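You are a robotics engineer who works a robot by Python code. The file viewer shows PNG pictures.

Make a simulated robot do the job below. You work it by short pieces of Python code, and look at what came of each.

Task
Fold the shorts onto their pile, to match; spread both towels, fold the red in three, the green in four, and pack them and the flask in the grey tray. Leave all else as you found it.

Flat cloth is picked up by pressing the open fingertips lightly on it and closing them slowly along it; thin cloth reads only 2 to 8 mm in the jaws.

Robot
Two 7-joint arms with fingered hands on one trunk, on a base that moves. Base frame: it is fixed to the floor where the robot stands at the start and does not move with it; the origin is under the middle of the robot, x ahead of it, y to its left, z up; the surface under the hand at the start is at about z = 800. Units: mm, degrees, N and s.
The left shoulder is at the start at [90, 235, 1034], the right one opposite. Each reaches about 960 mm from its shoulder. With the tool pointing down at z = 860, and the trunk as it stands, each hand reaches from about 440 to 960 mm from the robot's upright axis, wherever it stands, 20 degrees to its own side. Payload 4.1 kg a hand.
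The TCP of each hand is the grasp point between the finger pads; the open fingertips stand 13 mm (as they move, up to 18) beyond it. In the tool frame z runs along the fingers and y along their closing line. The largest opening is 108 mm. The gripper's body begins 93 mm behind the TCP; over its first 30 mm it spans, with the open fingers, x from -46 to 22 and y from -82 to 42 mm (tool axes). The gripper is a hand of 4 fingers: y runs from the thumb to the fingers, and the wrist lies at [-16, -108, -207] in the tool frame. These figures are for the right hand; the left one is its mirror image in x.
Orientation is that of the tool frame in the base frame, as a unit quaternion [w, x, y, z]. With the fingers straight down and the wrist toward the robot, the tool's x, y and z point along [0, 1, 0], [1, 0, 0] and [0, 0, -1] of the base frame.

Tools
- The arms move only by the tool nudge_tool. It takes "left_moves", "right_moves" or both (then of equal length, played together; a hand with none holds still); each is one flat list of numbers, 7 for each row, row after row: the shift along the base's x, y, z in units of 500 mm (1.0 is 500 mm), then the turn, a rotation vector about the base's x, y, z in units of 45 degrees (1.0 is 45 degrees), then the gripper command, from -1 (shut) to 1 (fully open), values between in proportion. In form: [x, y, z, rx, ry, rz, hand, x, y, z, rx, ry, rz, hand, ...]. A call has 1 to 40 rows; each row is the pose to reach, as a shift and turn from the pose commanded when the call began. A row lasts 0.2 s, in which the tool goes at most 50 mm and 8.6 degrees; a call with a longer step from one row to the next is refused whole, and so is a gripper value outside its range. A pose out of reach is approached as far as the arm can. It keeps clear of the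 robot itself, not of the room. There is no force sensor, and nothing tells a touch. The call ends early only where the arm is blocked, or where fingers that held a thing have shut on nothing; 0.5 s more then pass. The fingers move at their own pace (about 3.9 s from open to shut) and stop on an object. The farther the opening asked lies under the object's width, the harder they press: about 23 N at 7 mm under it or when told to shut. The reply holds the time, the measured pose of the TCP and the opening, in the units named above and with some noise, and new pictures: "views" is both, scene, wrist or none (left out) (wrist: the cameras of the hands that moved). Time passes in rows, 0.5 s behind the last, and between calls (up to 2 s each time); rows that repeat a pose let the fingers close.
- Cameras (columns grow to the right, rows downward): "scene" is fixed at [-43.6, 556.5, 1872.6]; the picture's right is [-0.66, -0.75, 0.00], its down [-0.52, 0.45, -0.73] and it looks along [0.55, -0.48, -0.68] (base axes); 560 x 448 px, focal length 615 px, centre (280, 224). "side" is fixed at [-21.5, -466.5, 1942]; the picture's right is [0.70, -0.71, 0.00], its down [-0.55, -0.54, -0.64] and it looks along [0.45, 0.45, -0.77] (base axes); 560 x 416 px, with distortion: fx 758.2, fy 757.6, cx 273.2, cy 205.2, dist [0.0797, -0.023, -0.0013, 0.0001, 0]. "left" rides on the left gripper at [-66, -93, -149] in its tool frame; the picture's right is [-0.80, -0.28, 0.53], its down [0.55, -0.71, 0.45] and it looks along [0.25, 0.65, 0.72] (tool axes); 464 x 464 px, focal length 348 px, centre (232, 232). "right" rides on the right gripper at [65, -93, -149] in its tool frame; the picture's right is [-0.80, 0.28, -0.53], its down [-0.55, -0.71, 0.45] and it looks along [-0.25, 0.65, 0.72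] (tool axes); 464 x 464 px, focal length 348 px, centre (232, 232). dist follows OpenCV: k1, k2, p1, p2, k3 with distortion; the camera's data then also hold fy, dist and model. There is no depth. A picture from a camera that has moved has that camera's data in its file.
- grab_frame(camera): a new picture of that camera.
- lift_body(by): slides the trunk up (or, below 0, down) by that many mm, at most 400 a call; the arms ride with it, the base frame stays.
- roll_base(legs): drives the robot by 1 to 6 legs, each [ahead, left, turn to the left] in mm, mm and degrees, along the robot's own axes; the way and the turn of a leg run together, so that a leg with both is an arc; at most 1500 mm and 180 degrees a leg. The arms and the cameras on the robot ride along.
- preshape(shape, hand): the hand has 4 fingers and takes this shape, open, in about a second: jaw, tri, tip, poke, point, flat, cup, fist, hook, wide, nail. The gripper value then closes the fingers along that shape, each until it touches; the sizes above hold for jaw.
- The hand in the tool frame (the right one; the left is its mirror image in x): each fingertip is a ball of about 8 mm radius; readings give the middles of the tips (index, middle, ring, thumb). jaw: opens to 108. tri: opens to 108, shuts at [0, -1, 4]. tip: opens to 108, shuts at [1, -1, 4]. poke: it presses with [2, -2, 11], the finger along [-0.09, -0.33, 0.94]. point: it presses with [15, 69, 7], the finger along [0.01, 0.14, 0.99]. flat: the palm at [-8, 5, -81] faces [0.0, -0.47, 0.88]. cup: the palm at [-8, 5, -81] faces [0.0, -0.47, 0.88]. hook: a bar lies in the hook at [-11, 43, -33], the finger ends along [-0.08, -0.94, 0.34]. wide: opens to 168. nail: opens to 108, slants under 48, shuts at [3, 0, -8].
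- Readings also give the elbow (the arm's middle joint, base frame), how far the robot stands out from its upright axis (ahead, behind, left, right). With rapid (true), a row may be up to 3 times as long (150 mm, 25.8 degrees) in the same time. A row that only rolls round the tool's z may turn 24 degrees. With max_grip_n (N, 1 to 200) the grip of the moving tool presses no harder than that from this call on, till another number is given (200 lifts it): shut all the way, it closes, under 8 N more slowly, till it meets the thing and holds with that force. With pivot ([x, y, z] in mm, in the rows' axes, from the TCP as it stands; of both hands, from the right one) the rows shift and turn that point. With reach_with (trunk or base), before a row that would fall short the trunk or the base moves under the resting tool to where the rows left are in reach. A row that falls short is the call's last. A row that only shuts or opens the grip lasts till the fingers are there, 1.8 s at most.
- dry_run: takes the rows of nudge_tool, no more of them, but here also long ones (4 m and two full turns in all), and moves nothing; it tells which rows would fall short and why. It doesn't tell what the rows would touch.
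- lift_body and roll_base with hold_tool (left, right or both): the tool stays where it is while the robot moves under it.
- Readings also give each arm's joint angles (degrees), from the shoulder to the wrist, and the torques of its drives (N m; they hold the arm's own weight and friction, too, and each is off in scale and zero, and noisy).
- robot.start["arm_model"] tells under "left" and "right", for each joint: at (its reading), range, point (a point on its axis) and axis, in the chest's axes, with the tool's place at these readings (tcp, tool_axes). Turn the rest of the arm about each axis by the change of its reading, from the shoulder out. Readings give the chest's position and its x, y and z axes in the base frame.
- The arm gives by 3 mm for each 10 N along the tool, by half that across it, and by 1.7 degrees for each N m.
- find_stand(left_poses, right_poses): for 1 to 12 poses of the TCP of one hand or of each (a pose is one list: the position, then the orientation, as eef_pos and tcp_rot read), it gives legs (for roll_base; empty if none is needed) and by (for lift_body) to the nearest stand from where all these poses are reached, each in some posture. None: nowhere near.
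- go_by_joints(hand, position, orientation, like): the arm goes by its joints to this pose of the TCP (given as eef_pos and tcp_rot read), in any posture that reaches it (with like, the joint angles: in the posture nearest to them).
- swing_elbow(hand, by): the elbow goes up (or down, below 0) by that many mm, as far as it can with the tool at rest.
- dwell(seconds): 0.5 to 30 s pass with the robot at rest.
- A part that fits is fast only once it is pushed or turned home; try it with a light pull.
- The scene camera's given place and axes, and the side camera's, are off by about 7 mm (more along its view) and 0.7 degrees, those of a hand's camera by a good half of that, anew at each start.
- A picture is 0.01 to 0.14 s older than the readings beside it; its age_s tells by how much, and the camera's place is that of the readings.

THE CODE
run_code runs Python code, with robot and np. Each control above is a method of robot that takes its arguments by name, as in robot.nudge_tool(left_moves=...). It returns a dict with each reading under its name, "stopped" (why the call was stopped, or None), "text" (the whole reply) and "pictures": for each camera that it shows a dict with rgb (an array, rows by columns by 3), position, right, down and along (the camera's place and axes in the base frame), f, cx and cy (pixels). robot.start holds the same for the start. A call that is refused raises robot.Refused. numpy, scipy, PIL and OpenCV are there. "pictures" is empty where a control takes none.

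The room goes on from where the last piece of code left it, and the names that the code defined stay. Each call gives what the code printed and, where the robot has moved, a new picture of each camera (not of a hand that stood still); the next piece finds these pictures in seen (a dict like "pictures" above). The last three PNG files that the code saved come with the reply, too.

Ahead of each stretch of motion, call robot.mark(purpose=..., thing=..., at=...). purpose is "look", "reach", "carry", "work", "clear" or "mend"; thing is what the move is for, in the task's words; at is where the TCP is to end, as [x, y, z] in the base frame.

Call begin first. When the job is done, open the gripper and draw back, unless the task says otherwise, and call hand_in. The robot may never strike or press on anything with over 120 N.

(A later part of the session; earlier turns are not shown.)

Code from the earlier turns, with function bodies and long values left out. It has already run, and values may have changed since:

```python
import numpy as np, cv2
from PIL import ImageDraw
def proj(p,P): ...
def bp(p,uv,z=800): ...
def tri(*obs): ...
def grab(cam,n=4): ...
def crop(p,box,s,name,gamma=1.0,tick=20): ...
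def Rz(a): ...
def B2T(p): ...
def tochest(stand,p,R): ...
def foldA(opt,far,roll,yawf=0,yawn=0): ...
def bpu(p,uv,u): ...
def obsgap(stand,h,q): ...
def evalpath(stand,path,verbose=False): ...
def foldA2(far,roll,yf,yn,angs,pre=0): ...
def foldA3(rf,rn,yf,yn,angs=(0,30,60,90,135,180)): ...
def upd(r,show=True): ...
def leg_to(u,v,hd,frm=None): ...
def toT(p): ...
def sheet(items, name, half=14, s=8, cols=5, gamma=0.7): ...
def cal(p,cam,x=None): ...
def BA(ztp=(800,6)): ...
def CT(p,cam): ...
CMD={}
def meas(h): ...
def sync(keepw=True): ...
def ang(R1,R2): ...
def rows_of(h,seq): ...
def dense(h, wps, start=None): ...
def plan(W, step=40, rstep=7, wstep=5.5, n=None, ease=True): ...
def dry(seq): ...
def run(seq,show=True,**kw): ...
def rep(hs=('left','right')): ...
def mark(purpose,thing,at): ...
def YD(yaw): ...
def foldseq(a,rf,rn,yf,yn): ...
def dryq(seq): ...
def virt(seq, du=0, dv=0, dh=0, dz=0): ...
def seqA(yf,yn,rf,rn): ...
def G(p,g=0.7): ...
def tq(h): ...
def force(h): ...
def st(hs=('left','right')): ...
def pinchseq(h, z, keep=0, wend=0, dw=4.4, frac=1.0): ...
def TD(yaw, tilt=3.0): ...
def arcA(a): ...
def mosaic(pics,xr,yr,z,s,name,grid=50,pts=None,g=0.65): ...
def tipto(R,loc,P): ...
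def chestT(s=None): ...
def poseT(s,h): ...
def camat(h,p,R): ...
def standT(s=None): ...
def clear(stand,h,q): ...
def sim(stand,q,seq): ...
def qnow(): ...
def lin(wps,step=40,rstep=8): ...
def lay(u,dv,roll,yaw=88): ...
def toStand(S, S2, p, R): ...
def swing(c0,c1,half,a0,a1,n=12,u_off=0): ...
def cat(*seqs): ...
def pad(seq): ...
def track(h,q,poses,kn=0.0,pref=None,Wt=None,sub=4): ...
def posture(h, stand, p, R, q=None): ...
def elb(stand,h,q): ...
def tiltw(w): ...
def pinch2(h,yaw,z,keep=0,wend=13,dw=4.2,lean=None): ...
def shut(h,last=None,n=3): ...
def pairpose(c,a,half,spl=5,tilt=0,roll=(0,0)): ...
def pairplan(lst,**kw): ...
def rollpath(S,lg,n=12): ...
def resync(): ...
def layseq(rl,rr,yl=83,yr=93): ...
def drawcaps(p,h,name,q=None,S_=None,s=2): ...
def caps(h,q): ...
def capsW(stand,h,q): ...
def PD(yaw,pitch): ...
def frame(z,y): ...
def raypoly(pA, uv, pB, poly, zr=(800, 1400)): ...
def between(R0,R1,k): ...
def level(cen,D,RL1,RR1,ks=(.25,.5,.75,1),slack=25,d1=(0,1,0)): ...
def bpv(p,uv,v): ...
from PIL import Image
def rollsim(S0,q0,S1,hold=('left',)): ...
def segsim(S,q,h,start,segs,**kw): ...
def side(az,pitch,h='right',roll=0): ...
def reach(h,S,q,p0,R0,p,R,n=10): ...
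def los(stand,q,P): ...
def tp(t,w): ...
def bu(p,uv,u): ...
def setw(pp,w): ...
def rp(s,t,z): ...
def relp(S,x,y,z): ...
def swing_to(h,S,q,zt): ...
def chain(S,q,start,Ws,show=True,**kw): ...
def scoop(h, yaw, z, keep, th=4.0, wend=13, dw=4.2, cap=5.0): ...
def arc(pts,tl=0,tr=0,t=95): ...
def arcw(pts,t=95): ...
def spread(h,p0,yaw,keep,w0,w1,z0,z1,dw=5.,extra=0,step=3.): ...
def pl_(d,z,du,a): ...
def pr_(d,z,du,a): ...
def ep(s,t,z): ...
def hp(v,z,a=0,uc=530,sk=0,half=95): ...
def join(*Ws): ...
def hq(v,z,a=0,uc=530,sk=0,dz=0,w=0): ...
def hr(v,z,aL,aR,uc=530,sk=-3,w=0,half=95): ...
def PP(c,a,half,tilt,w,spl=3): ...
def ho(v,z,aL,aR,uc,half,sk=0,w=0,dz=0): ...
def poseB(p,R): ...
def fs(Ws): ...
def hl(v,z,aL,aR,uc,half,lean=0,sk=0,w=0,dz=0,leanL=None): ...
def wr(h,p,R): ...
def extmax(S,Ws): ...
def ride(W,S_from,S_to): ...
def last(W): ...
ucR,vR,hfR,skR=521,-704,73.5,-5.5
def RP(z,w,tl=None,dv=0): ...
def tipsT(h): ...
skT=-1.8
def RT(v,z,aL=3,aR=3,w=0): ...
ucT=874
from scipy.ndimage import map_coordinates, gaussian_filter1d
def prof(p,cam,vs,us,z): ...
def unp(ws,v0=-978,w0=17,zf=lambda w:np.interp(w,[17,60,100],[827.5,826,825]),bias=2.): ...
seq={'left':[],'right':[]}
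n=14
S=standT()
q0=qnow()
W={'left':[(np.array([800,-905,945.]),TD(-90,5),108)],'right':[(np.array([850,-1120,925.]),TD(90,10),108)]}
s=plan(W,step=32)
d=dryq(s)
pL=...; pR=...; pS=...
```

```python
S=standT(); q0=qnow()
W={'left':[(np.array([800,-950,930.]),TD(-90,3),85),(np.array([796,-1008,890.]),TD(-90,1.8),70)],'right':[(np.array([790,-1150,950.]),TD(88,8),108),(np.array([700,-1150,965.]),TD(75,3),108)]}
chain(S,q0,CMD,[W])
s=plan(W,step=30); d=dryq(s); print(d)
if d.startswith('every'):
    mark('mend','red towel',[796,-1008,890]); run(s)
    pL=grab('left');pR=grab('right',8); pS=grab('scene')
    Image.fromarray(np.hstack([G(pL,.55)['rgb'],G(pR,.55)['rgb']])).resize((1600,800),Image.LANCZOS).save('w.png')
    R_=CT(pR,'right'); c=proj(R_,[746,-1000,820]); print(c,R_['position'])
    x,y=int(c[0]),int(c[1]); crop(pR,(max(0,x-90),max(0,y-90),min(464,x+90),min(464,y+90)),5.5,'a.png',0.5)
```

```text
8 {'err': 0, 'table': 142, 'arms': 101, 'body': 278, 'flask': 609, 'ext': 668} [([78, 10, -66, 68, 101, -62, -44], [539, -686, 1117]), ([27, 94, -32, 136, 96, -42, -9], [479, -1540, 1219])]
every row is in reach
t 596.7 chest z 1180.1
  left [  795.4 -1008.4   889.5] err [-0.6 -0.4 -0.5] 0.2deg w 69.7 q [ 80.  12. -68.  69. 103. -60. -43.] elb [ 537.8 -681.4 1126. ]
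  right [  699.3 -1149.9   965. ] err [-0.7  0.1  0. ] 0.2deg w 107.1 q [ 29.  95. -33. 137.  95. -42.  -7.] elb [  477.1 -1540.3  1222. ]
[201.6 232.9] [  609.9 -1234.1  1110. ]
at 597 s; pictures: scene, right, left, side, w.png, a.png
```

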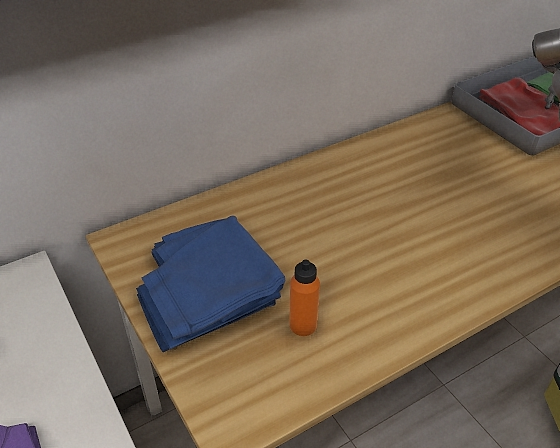

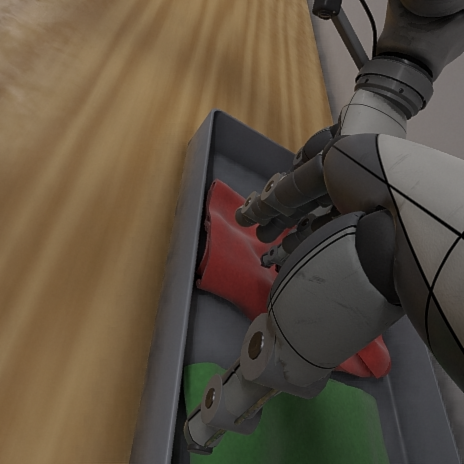

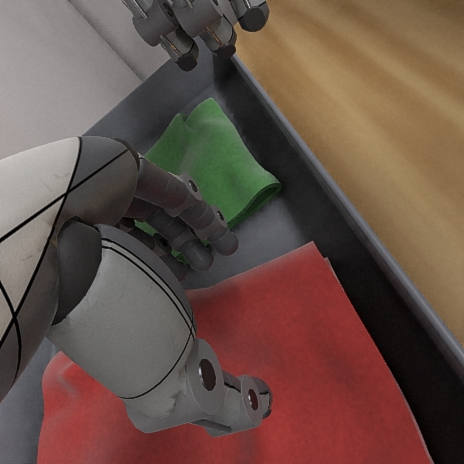

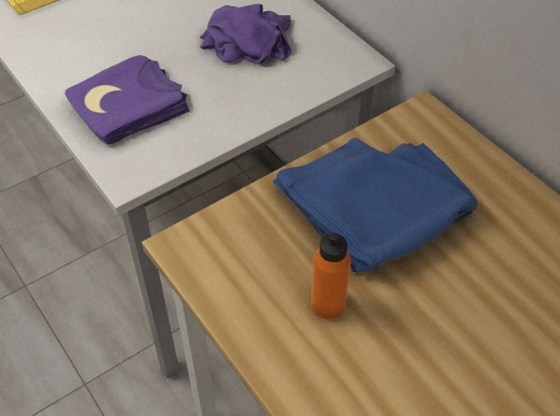

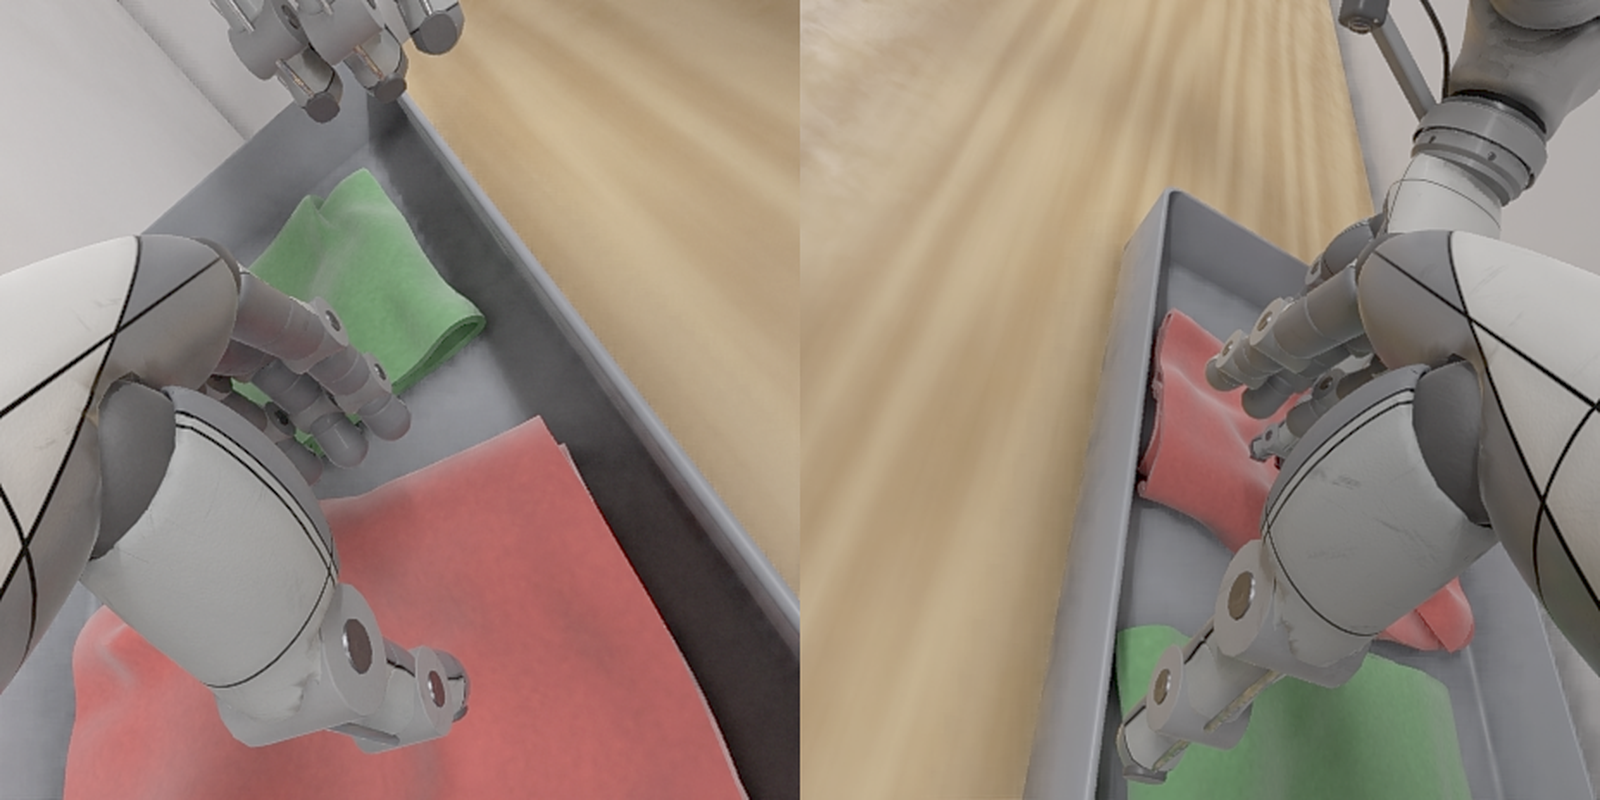

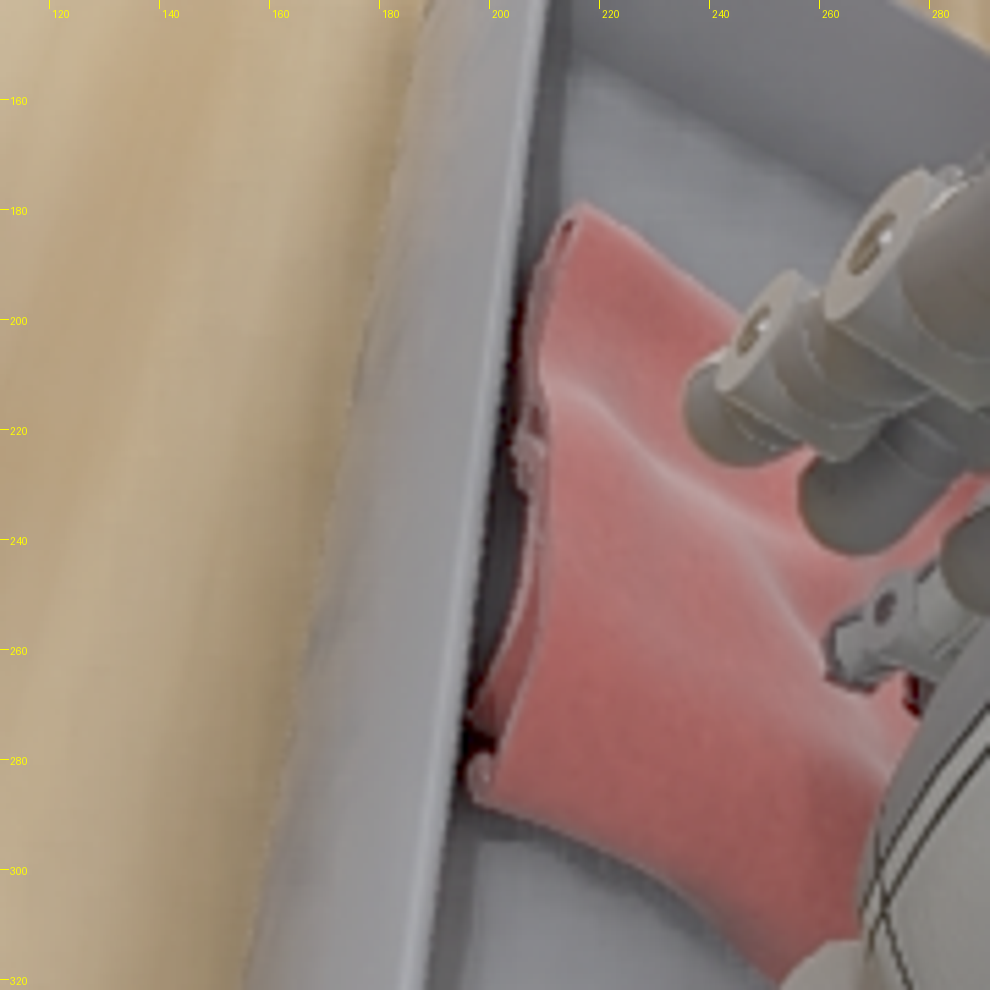

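```python
def section(P,u,vr,zr,s=6,g=0.5):
    vs=np.arange(vr[1],vr[0],-1/s); zs=np.arange(zr[1],zr[0],-1/s); V,Z=np.meshgrid(vs,zs)
    uv=proj(P,np.stack([np.full_like(V,u),V,Z],-1)); a=(255*(P['rgb']/255.)**g)
    im=np.stack([map_coordinates(a[...,k],[uv[...,1]-.5,uv[...,0]-.5],order=3) for k in range(3)],-1).clip(0,255).astype(np.uint8)
    im=Image.fromarray(im); D=ImageDraw.Draw(im,'RGBA')
    for v in range(int(vr[0]),int(vr[1]),20): x=(vr[1]-v)*s; D.line([(x,0),(x,im.height)],fill=(255,255,255,60)); D.text((x+2,2),str(v),fill=(255,255,0))
    for z in range(int(zr[0]),int(zr[1]),10): y=(zr[1]-z)*s; D.line([(0,y),(im.width,y)],fill=(255,255,255,60)); D.text((2,y-10),str(z),fill=(255,255,0))
    return im
section(R_,746,(-1100,-880),(780,870)).save('a.png')
```

```text
at 597 s; pictures: a.png
```

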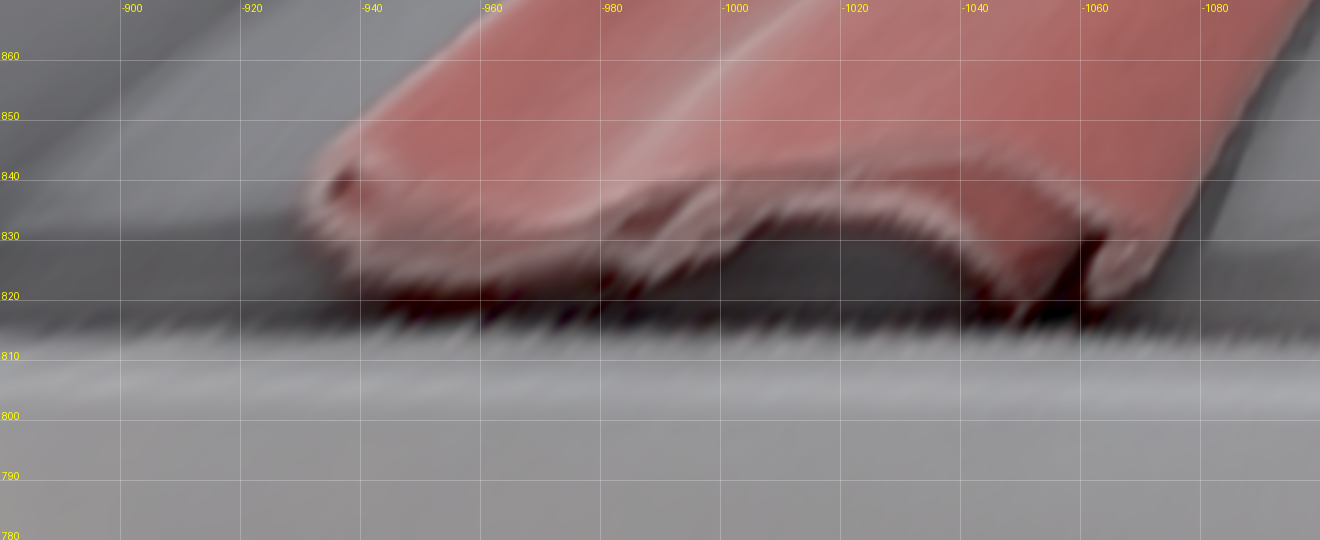

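```python
yw=-97; uu=781
def LP(v,z,w,b=0,wt=None): return (np.array([uu,v,z],float),TD(yw,tiltw(w if wt is None else wt)-b),w)
sA=plan({'left':[LP(-1027,852,72),LP(-1018,837,72)]},step=14)
save=list(CMD['left']); CMD['left']=list(sA['left'][-1])
rowsB=[LP(v,z,72,.5) for v,z in((-1012,833),(-1006,830),(-1000,827),(-995,824.8),(-993,823.2))]
rowsC=[LP(-993-26*i/11,823.2-0.5*i/11,108,.5,wt=72+36*min(1,i/10)) for i in range(1,12)]
CMD['left']=save
seq={'left':sA['left']+rowsB+rowsC}
print(sim(standT(),qnow(),seq)[0],dryq(seq))
mark('mend','red towel',[781,-1019,823])
run(seq,show=False); st(['left'])
pL=grab('left',2);pR=grab('right',6)
Image.fromarray(np.hstack([G(pL,.55)['rgb'],G(pR,.55)['rgb']])).resize((1600,800),Image.LANCZOS).save('w.png')
section(CT(pR,'right'),748,(-1130,-880),(780,870),5).save('a.png')
```

```text
{'err': 0, 'flask': 679, 'table': 74, 'shelf': 376, 'wall': 217, 'arms': 98, 'body': 251, 'ext': 684} every row is in reach
  left cmd z 822.7 err [-0.2  0.1  1.4] w 101.8 tipz [4.3, 4.2, 1.1, 1.3] F [ 1.3  2.2 33.7]
at 606 s; pictures: scene, left, side, w.png, a.png
```

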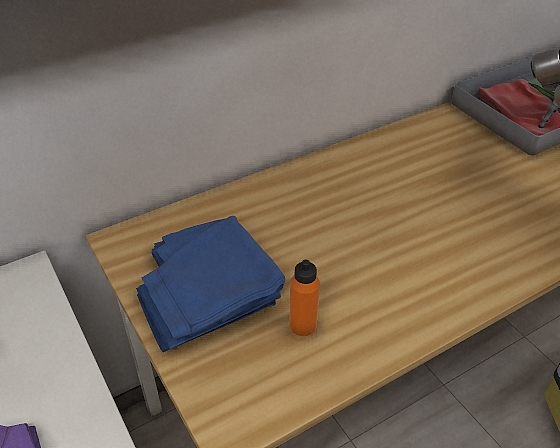

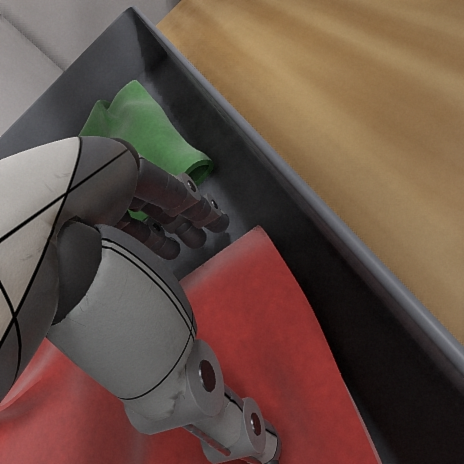

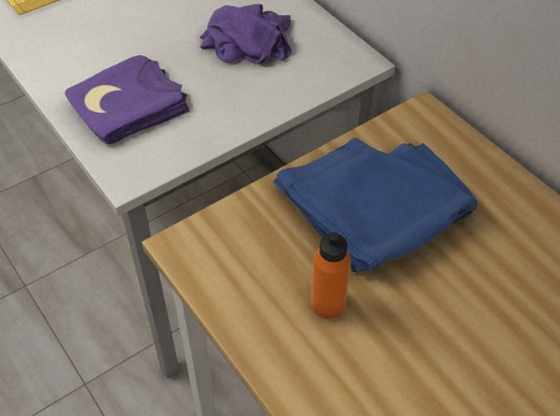

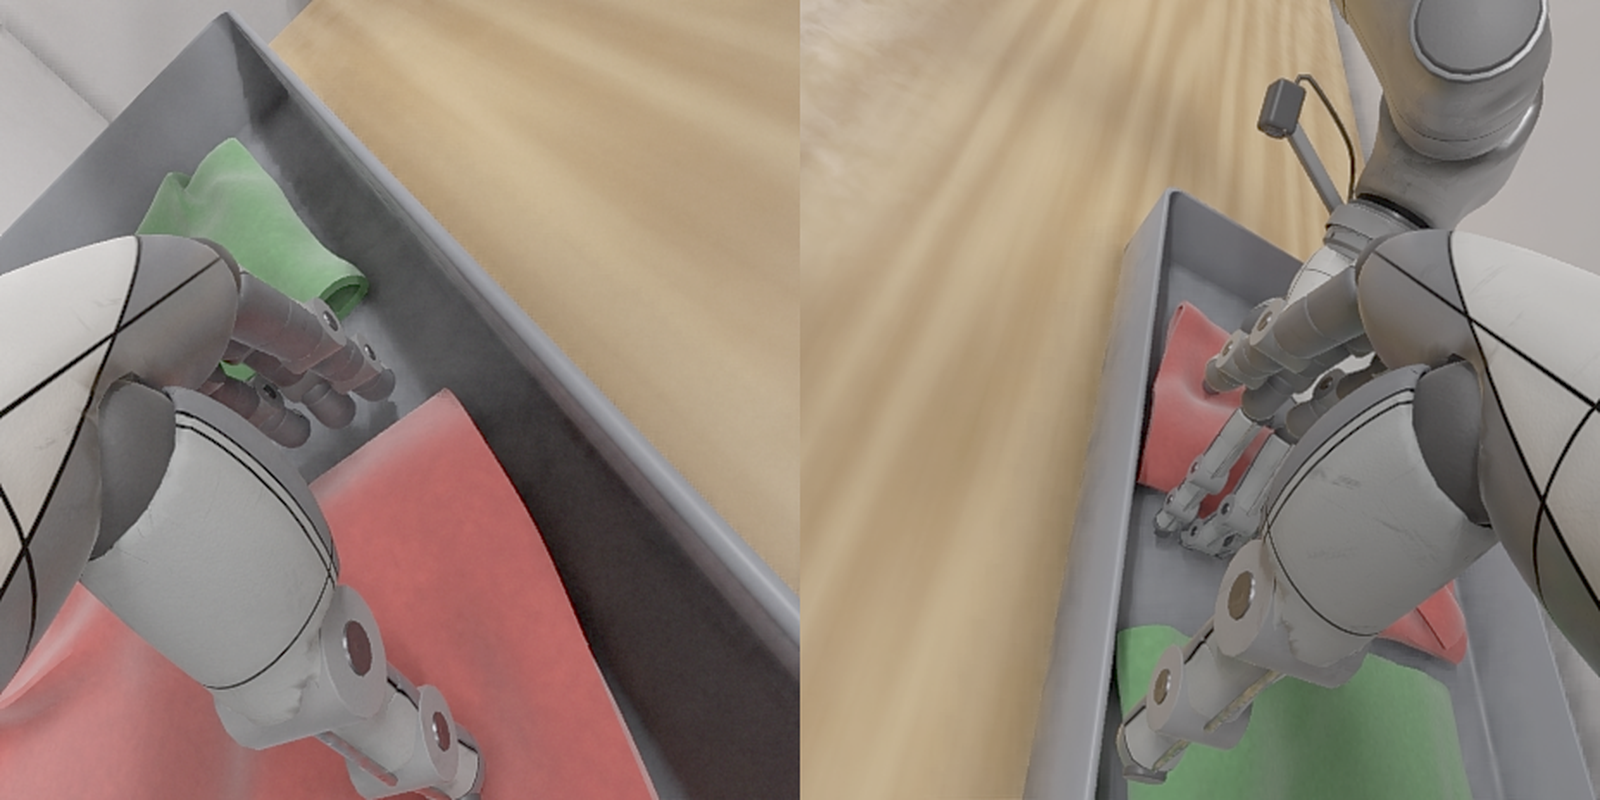

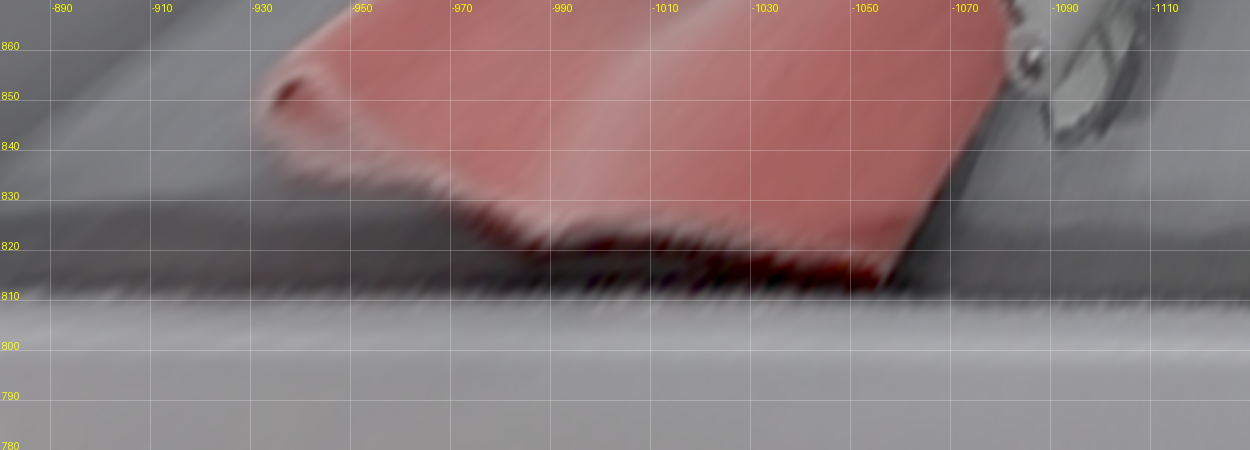

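```python
s=plan({'left':[(np.array([781,-1015,850.]),TD(-97,1),108),(np.array([785,-975,915.]),TD(-92,2),108)]},step=28); run(s)
pL=grab('left',4);pR=grab('right',8); pS=grab('scene')
Image.fromarray(np.hstack([G(pL,.55)['rgb'],G(pR,.55)['rgb']])).resize((1600,800),Image.LANCZOS).save('w.png')
section(CT(pR,'right'),742,(-1130,-860),(780,870),5).save('a.png')
mosaic([('left',pL),('right',pR),('scene',pS)],(700,1080),(-1150,-850),817,1.9,'m.png')
```

```text
t 609.2 chest z 1180.4
  left [ 784.3 -974.8  915.2] err [-0.7  0.2  0.2] 0.3deg w 103.7 q [ 80.  18. -67.  75. 105. -63. -44.] elb [ 531.5 -644.9 1137. ]
at 609 s; pictures: scene, left, side, w.png, a.png, m.png
```

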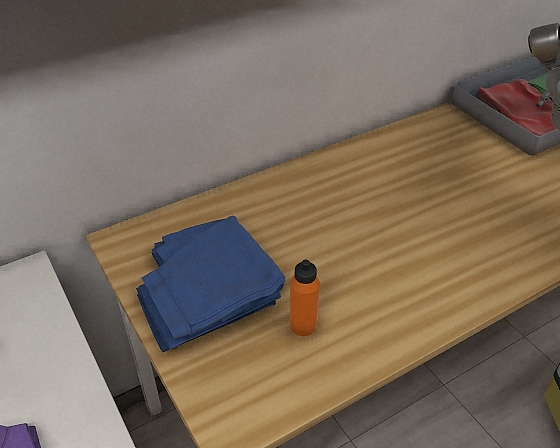

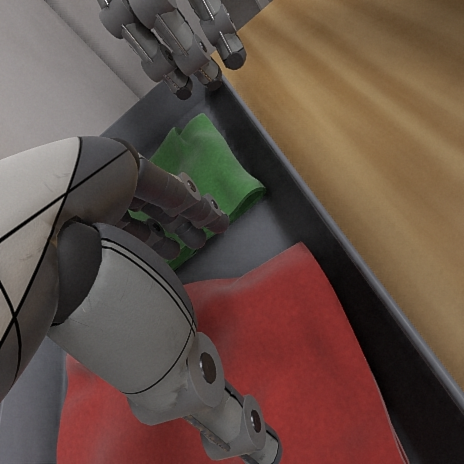

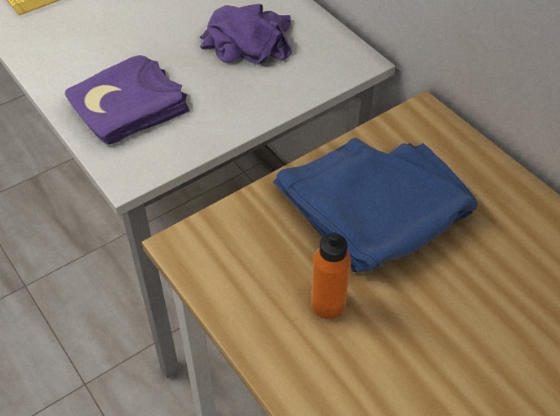

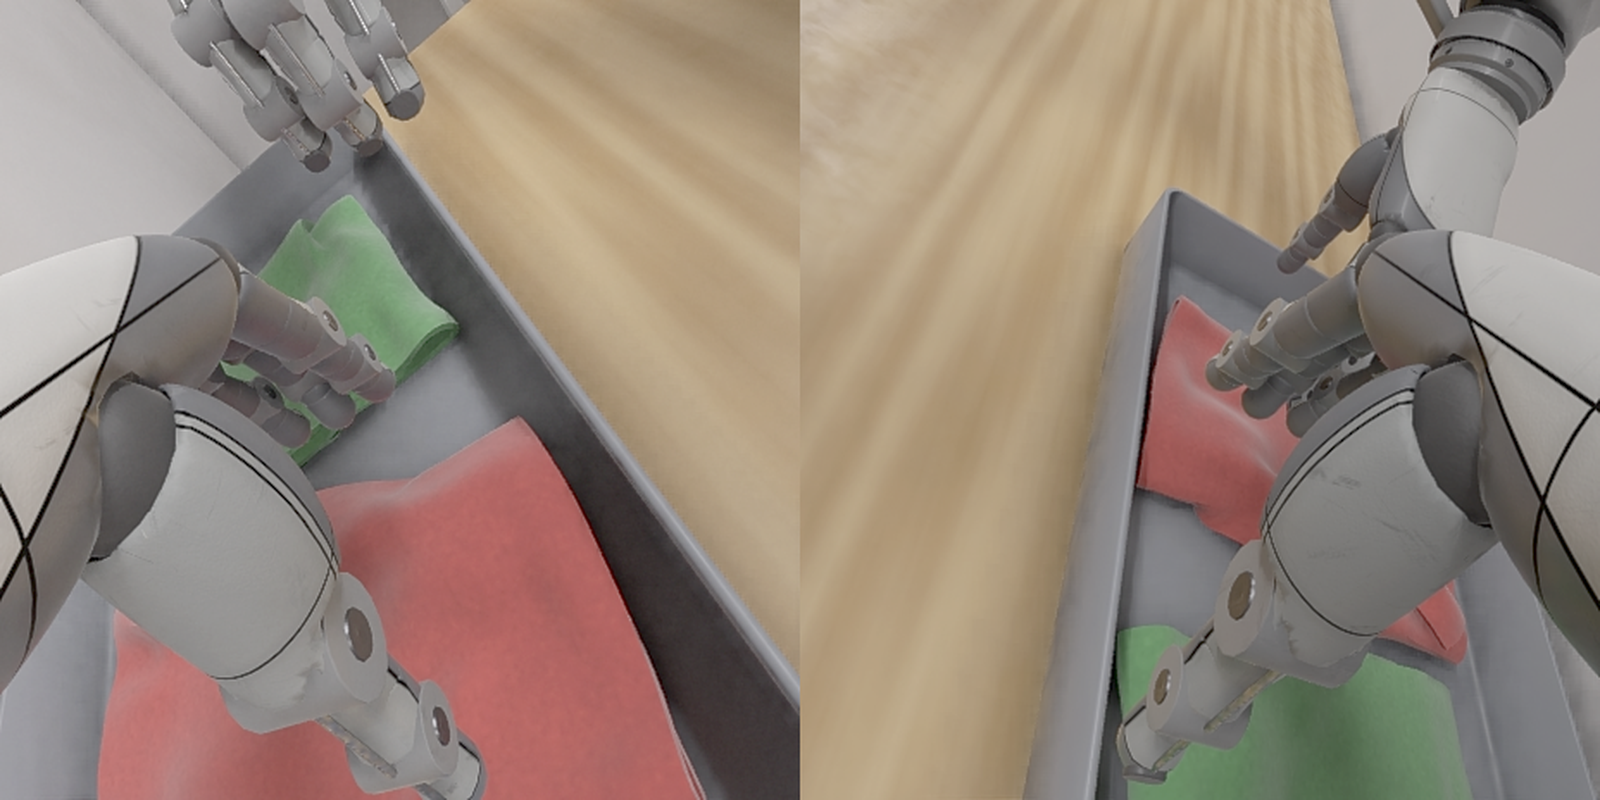

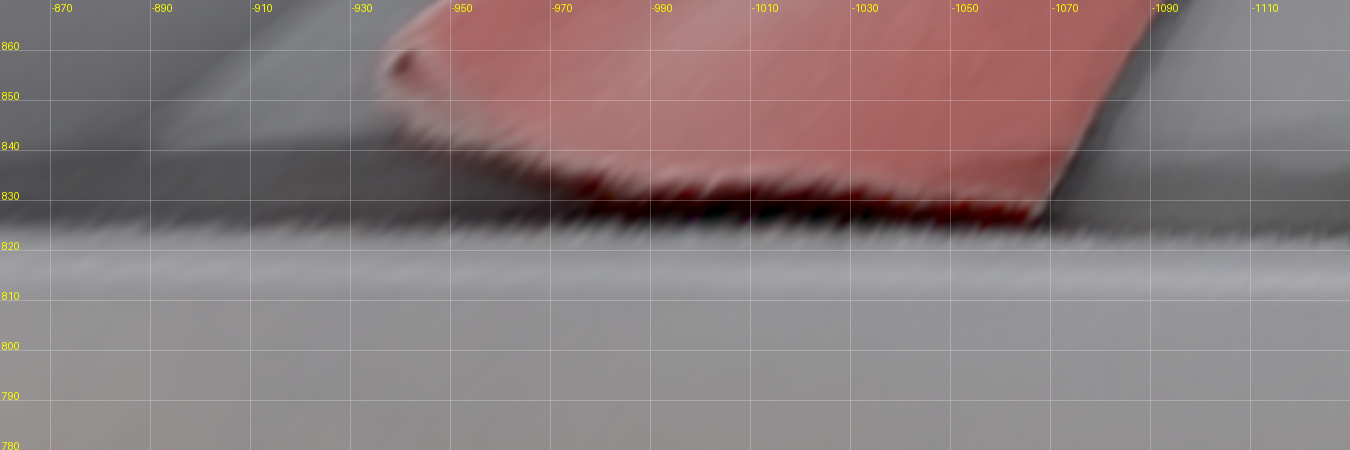

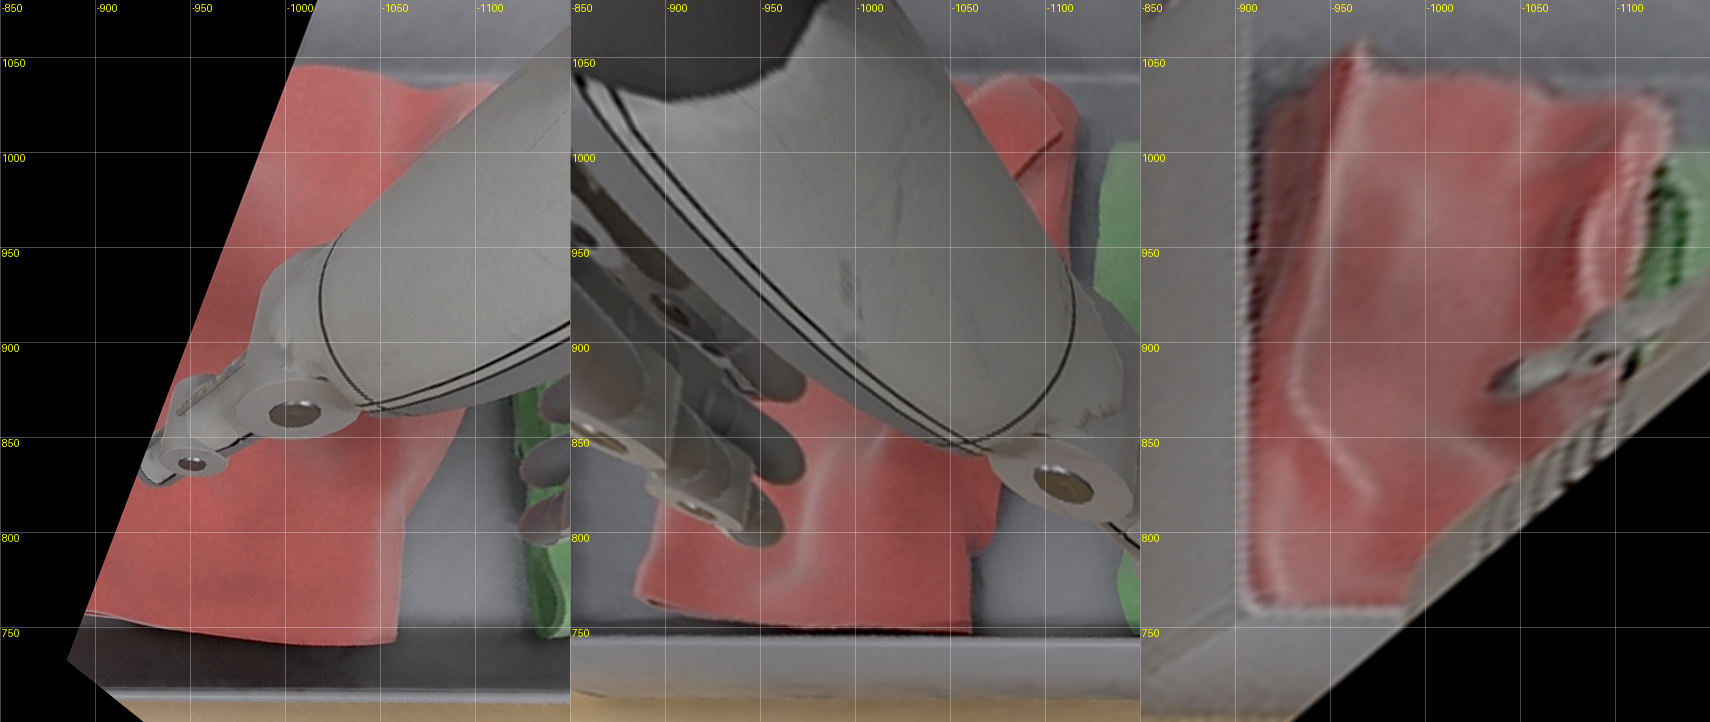

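```python
pS=grab('scene',8); pD=grab('side',8); S_=CT(pS,'scene'); D_=CT(pD,'side')
def vsec(P,c,half=55,zr=(780,1020),s=4):
    d=np.array(c[:2])-P['position'][:2]; d/=np.linalg.norm(d); t=np.array([d[1],-d[0]])
    xs=np.arange(-half,half,1/s); zs=np.arange(zr[1],zr[0],-1/s); X,Z=np.meshgrid(xs,zs)
    uv=proj(P,np.stack([c[0]+X*t[0],c[1]+X*t[1],Z],-1)); a=(255*(P['rgb']/255.)**.6)
    im=np.stack([map_coordinates(a[...,k],[uv[...,1]-.5,uv[...,0]-.5],order=3) for k in range(3)],-1).clip(0,255).astype(np.uint8)
    im=Image.fromarray(im); D=ImageDraw.Draw(im,'RGBA')
    for x in range(-50,51,10): D.line([((x+half)*s,0),((x+half)*s,im.height)],fill=(255,255,255,120 if x==0 else 45))
    for z in range(zr[0],zr[1],10): y=(zr[1]-z)*s; D.line([(0,y),(im.width,y)],fill=(255,255,255,45)); D.text((2,y-10),str(z),fill=(255,255,0))
    return im
a,b=vsec(S_,(548,67)),vsec(D_,(548,67)); o=Image.new('RGB',(a.width*2,a.height)); o.paste(a,(0,0)); o.paste(b,(a.width,0)); o.save('a.png')
print(S_['position'],D_['position'])
```

```text
[-134.   536.1 1868.2] [  56.7 -464.8 1944.1]
at 609 s; pictures: a.png
```

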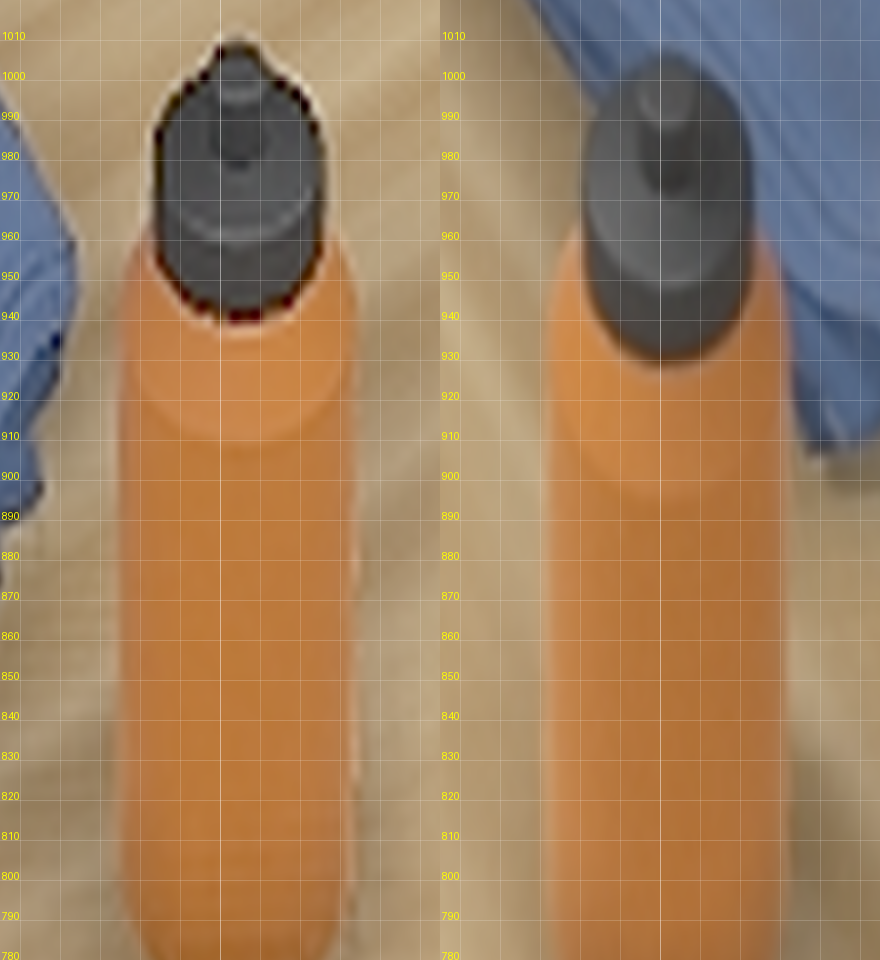

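```python
FL=np.array([546.6,62.5,997.]); S=standT(); q0=qnow()
CMD['left'][2]=CMD['right'][2]=108.
for Sp,Sq,yawp in (((-70,-60,24),(120,-1080,-3),5),((-75,-20,20),(120,-1080,-3),5)):
    Sp4=(*Sp,S[3]); Sq4=(*Sq,S[3])
    pl=Rz(Sp[2])@np.array([560,300,0.])+[Sp[0],Sp[1],1080]
    Wf={'left':[(pl,TD(Sp[2]-45,0),108)],'right':[(np.array([FL[0]-12,FL[1],1065]),TD(yawp,0),80)]}
    Wr=ride(Wf,Sp4,S); print([Wr[h][0][0].round() for h in Wr],pl.round())
    W1=join({'left':[(np.array([760,-930,985.]),TD(-75,2),108)],'right':[(np.array([730,-1090,1020.]),TD(50,2),100)]},Wr)
    q,_=chain(S,q0,CMD,[W1],step=35)
    g=(np.array([FL[0],FL[1],973]),TD(yawp,0),60)
    up=(*toStand(Sq4,Sp4,np.array([790,-1335,1085.]),TD(-25,0)),0); print(up[0].round())
    q,_=chain(Sp4,q,last(Wf),[{'right':[g]},{'right':[(g[0]+[0,0,60],g[1],0),up]}],step=30)
    q,_=chain(Sq4,q,{'right':[np.array([790,-1335,1085.]),TD(-25,0),0]},[{'right':[(np.array([790,-1348,978.]),TD(-25,0),0)]}],step=30)
```

```text
[array([ 596., -545., 1080.]), array([ 766., -947., 1065.])] [ 320.  442. 1080.]
     17 {'err': 0, 'table': 178, 'arms': 92, 'body': 253, 'flask': 483, 'ext': 641} [([70, 92, -59, 126, 99, -53, 9], [181, -372, 1276]), ([71, 48, -54, 127, 54, -113, 99], [680, -1282, 1158])]
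[ 643.   17. 1085.]
     5 {'err': 0, 'table': 222, 'arms': 288, 'body': 254, 'flask': 25, 'ext': 432} [([63, 47, -62, 125, 42, -105, 99], [478, -295, 1107])]
     16 {'err': 0, 'table': 222, 'arms': 290, 'body': 264, 'flask': 25, 'ext': 496} [([71, 55, -52, 113, 54, -103, 85], [483, -322, 1177])]
     5 {'err': 0, 'table': 230, 'arms': 360, 'body': 355, 'flask': 999, 'ext': 494} [([61, 54, -57, 113, 43, -94, 87], [473, -1577, 1120])]
[array([ 596., -545., 1080.]), array([ 764., -944., 1065.])] [ 349.  453. 1080.]
     17 {'err': 0, 'table': 178, 'arms': 92, 'body': 252, 'flask': 483, 'ext': 641} [([70, 92, -59, 126, 99, -53, 9], [181, -372, 1276]), ([70, 48, -54, 128, 54, -111, 95], [679, -1287, 1156])]
[ 641.    7. 1085.]
     5 {'err': 0, 'table': 219, 'arms': 291, 'body': 253, 'flask': 25, 'ext': 429} [([62, 47, -61, 125, 42, -103, 95], [454, -296, 1104])]
     16 {'err': 0, 'table': 219, 'arms': 292, 'body': 264, 'flask': 25, 'ext': 496} [([71, 54, -52, 113, 53, -103, 85], [458, -319, 1175])]
     5 {'err': 0, 'table': 230, 'arms': 360, 'body': 355, 'flask': 999, 'ext': 494} [([61, 54, -57, 113, 43, -95, 87], [473, -1577, 1118])]
at 609 s; pictures: none, as the robot has not moved
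```

```python
for Sp,Sq,yawp,yq in (((-190,-110,22),(40,-1110,-3),10,-18),((-200,-110,22),(30,-1100,-5),20,-10)):
    Sp4=(*Sp,S[3]); Sq4=(*Sq,S[3])
    pl=Rz(Sp[2])@np.array([640,270,0.])+[Sp[0],Sp[1],1070]
    Wf={'left':[(pl,TD(Sp[2]-70,0),108)],'right':[(np.array([FL[0]-15,FL[1],1060]),TD(yawp,0),76)]}
    Wr=ride(Wf,Sp4,S); print([Wr[h][0][0].round() for h in Wr],pl.round())
    W1=join({'left':[(np.array([765,-890,990.]),TD(-82,2),108)],'right':[(np.array([770,-1090,1015.]),TD(52,2),100)]},Wr)
    q,_=chain(S,q0,CMD,[W1],step=35)
    g=(np.array([FL[0],FL[1],973]),TD(yawp,0),60)
    up=(*toStand(Sq4,Sp4,np.array([790,-1335,1075.]),TD(yq,0)),0); print(up[0].round())
    q,_=chain(Sp4,q,last(Wf),[{'right':[g]},{'right':[(g[0]+[0,0,50],g[1],0),up]}],step=30)
    q,_=chain(Sq4,q,{'right':[np.array([790,-1335,1075.]),TD(yq,0),0]},[{'right':[(np.array([790,-1348,978.]),TD(yq,0),0)]}],step=30)
```

```text
[array([ 681., -550., 1070.]), array([ 884., -885., 1060.])] [ 302.  380. 1070.]
     15 {'err': 0, 'table': 180, 'arms': 113, 'body': 308, 'flask': 474, 'ext': 642} [([71, 73, -53, 102, 113, -67, -27], [295, -387, 1229]), ([74, 40, -56, 99, 48, -97, 77], [689, -1223, 1156])]
[ 585.    3. 1075.]
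     4 {'err': 0, 'table': 225, 'arms': 235, 'body': 358, 'flask': 25, 'ext': 562} [([68, 38, -60, 96, 41, -89, 78], [357, -296, 1111])]
     15 {'err': 0, 'table': 225, 'arms': 238, 'body': 358, 'flask': 25, 'ext': 570} [([74, 46, -54, 95, 50, -93, 72], [364, -328, 1169])]
     5 {'err': 0, 'table': 230, 'arms': 310, 'body': 375, 'flask': 999, 'ext': 569} [([66, 45, -58, 96, 43, -86, 74], [433, -1555, 1117])]
[array([ 681., -550., 1070.]), array([ 894., -886., 1060.])] [ 292.  380. 1070.]
     15 {'err': 0, 'table': 180, 'arms': 113, 'body': 308, 'flask': 474, 'ext': 642} [([71, 73, -53, 102, 113, -67, -27], [295, -387, 1229]), ([74, 41, -55, 98, 50, -90, 67], [688, -1236, 1156])]
[ 584.   26. 1075.]
     4 {'err': 0, 'table': 225, 'arms': 253, 'body': 362, 'flask': 25, 'ext': 567} [([67, 40, -59, 95, 43, -82, 67], [346, -308, 1110])]
     15 {'err': 0, 'table': 225, 'arms': 256, 'body': 362, 'flask': 25, 'ext': 586} [([75, 44, -54, 91, 52, -87, 61], [355, -318, 1171])]
     5 {'err': 0, 'table': 230, 'arms': 307, 'body': 372, 'flask': 999, 'ext': 585} [([66, 44, -57, 92, 45, -79, 63], [414, -1549, 1118])]
at 609 s; pictures: none, as the robot has not moved
```

```python
Sp=(-200,-110,22); Sq=(30,-1100,-5); yawp=20; yq=-10
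Sp4=(*Sp,S[3]); Sq4=(*Sq,S[3])
pl=Rz(Sp[2])@np.array([640,240,0.])+[Sp[0],Sp[1],1070]
Wf={'left':[(pl,TD(Sp[2]-75,0),108)],'right':[(np.array([FL[0]-15,FL[1],1060]),TD(yawp,0),76)]}
W1=join({'left':[(np.array([765,-880,990.]),TD(-82,2),108)],'right':[(np.array([770,-1090,1015.]),TD(52,2),100)]},ride(Wf,Sp4,S))
chain(S,q0,CMD,[W1],step=35)
s=plan(W1,step=36); d=dryq(s); print(d)
if d.startswith('every'):
    mark('reach','flask',[FL[0],FL[1],973]); run(s)
    pS=grab('scene'); crop(pS,(440,30,560,170),7,'a.png',0.6)
    lg=leg_to(*Sp); print(lg)
    r=robot.roll_base(legs=[lg]); upd(r); sync(); print(standT())
    pR=grab('right'); crop(pR,(0,0,464,464),2.2,'w.png',0.6)
```

```text
14 {'err': 0, 'table': 179, 'arms': 115, 'body': 308, 'flask': 473, 'ext': 642} [([72, 69, -53, 101, 113, -69, -29], [317, -395, 1225]), ([74, 41, -55, 98, 50, -90, 67], [688, -1236, 1156])]
every row is in reach
t 613.1 chest z 1180.1
  left [ 689.4 -577.9 1069.8] err [-0.8  0.5 -0.2] 0.3deg w 103.7 q [ 74.  71. -56. 102. 114. -68. -29.] elb [ 309.8 -395.  1235. ]
  right [ 893.5 -884.6 1059.5] err [-0.9  0.9 -0.5] 0.1deg w 77.1 q [ 74.  42. -54.  99.  50. -90.  67.] elb [  686.  -1239.3  1157. ]
[-30.311599017246515, 955.4967655163103, 4.5]
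t 618.2 stopped None | base [-220.2, -72.1, 12.2] chest z 1180.1
  left T [ 305.2  354.1 1070.3] w 103.7 q [74.5, 70.9, -55.7, 101.8, 114.5, -67.4, -28.9]
  right T [ 532.5   64.2 1059.6] w 77.1 q [73.8, 41.7, -54.5, 99.2, 50.2, -90.2, 67.0]
(np.float64(-204.71471435619355), np.float64(-108.52804119701999), 22.0, 1180.1)
at 618 s; pictures: scene, right, left, side, a.png, w.png
```

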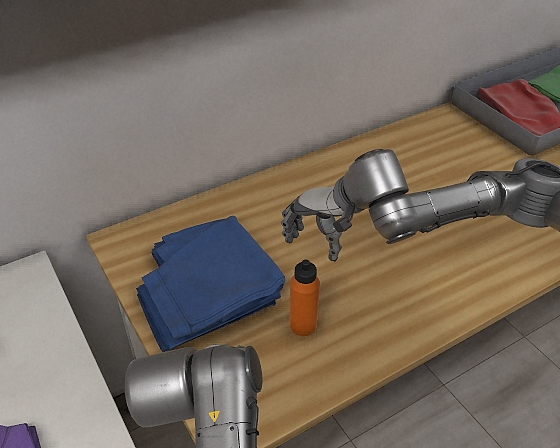

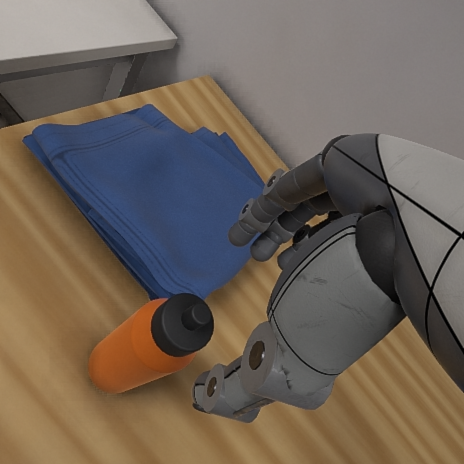

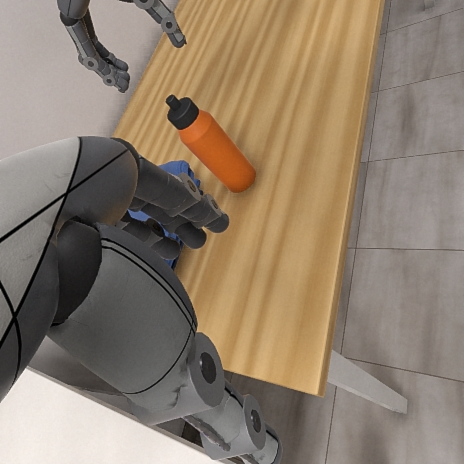

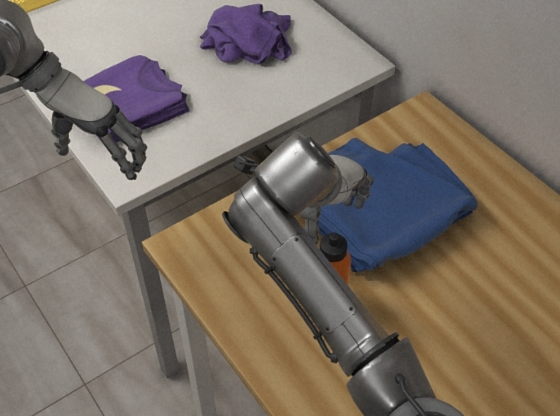

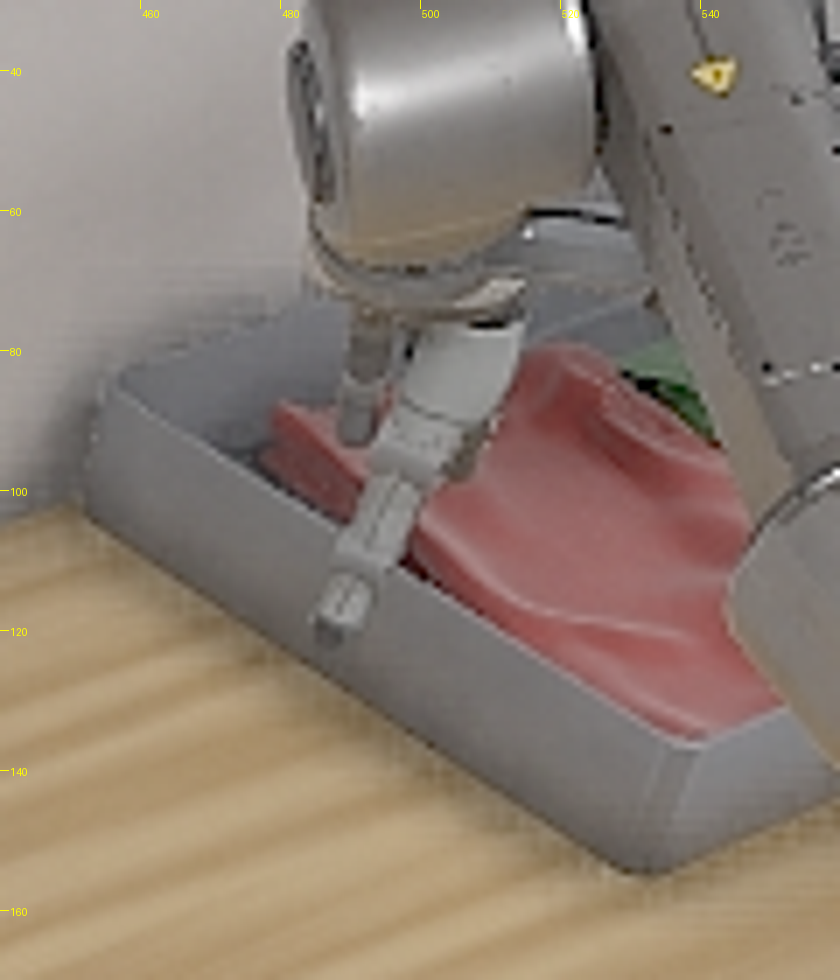

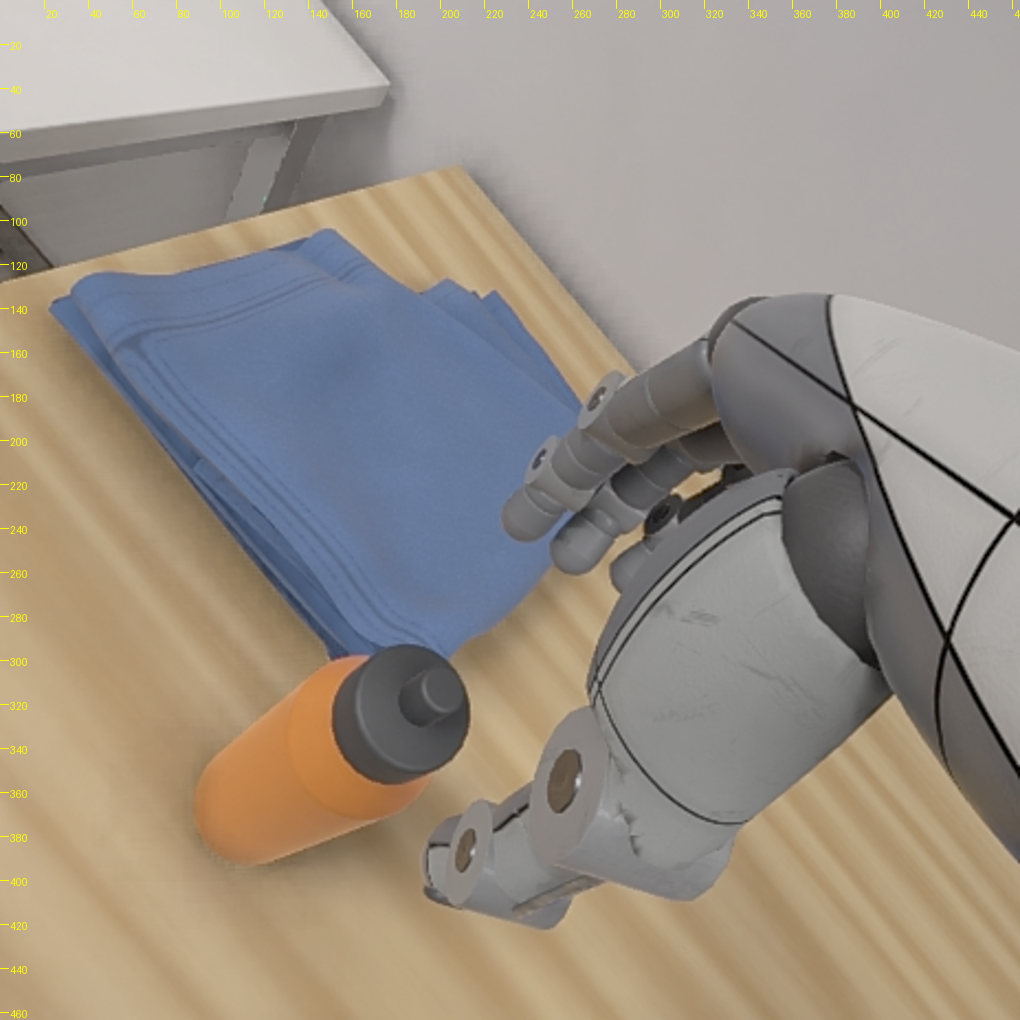

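```python
pL=grab('left'); R_=CT(pR,'right'); L_=CT(pL,'left')
crop(pL,(150,80,270,200),7,'a.png',0.6,tick=10); crop(pR,(80,280,230,400),6,'b.png',0.6,tick=10)
print(tri((R_,(201.5,314)),(L_,(170.5,98))), bp(R_,(188,321),980), bp(R_,(201.5,314),999), bp(R_,(115,366),803))
```

```text
(array([548.8,  60.6, 999.2]), [0.7, 0.7]) [548.8  61.8 980. ] [549.5  61.  999. ] [545.9  61.4 803. ]
at 618 s; pictures: a.png, b.png
```

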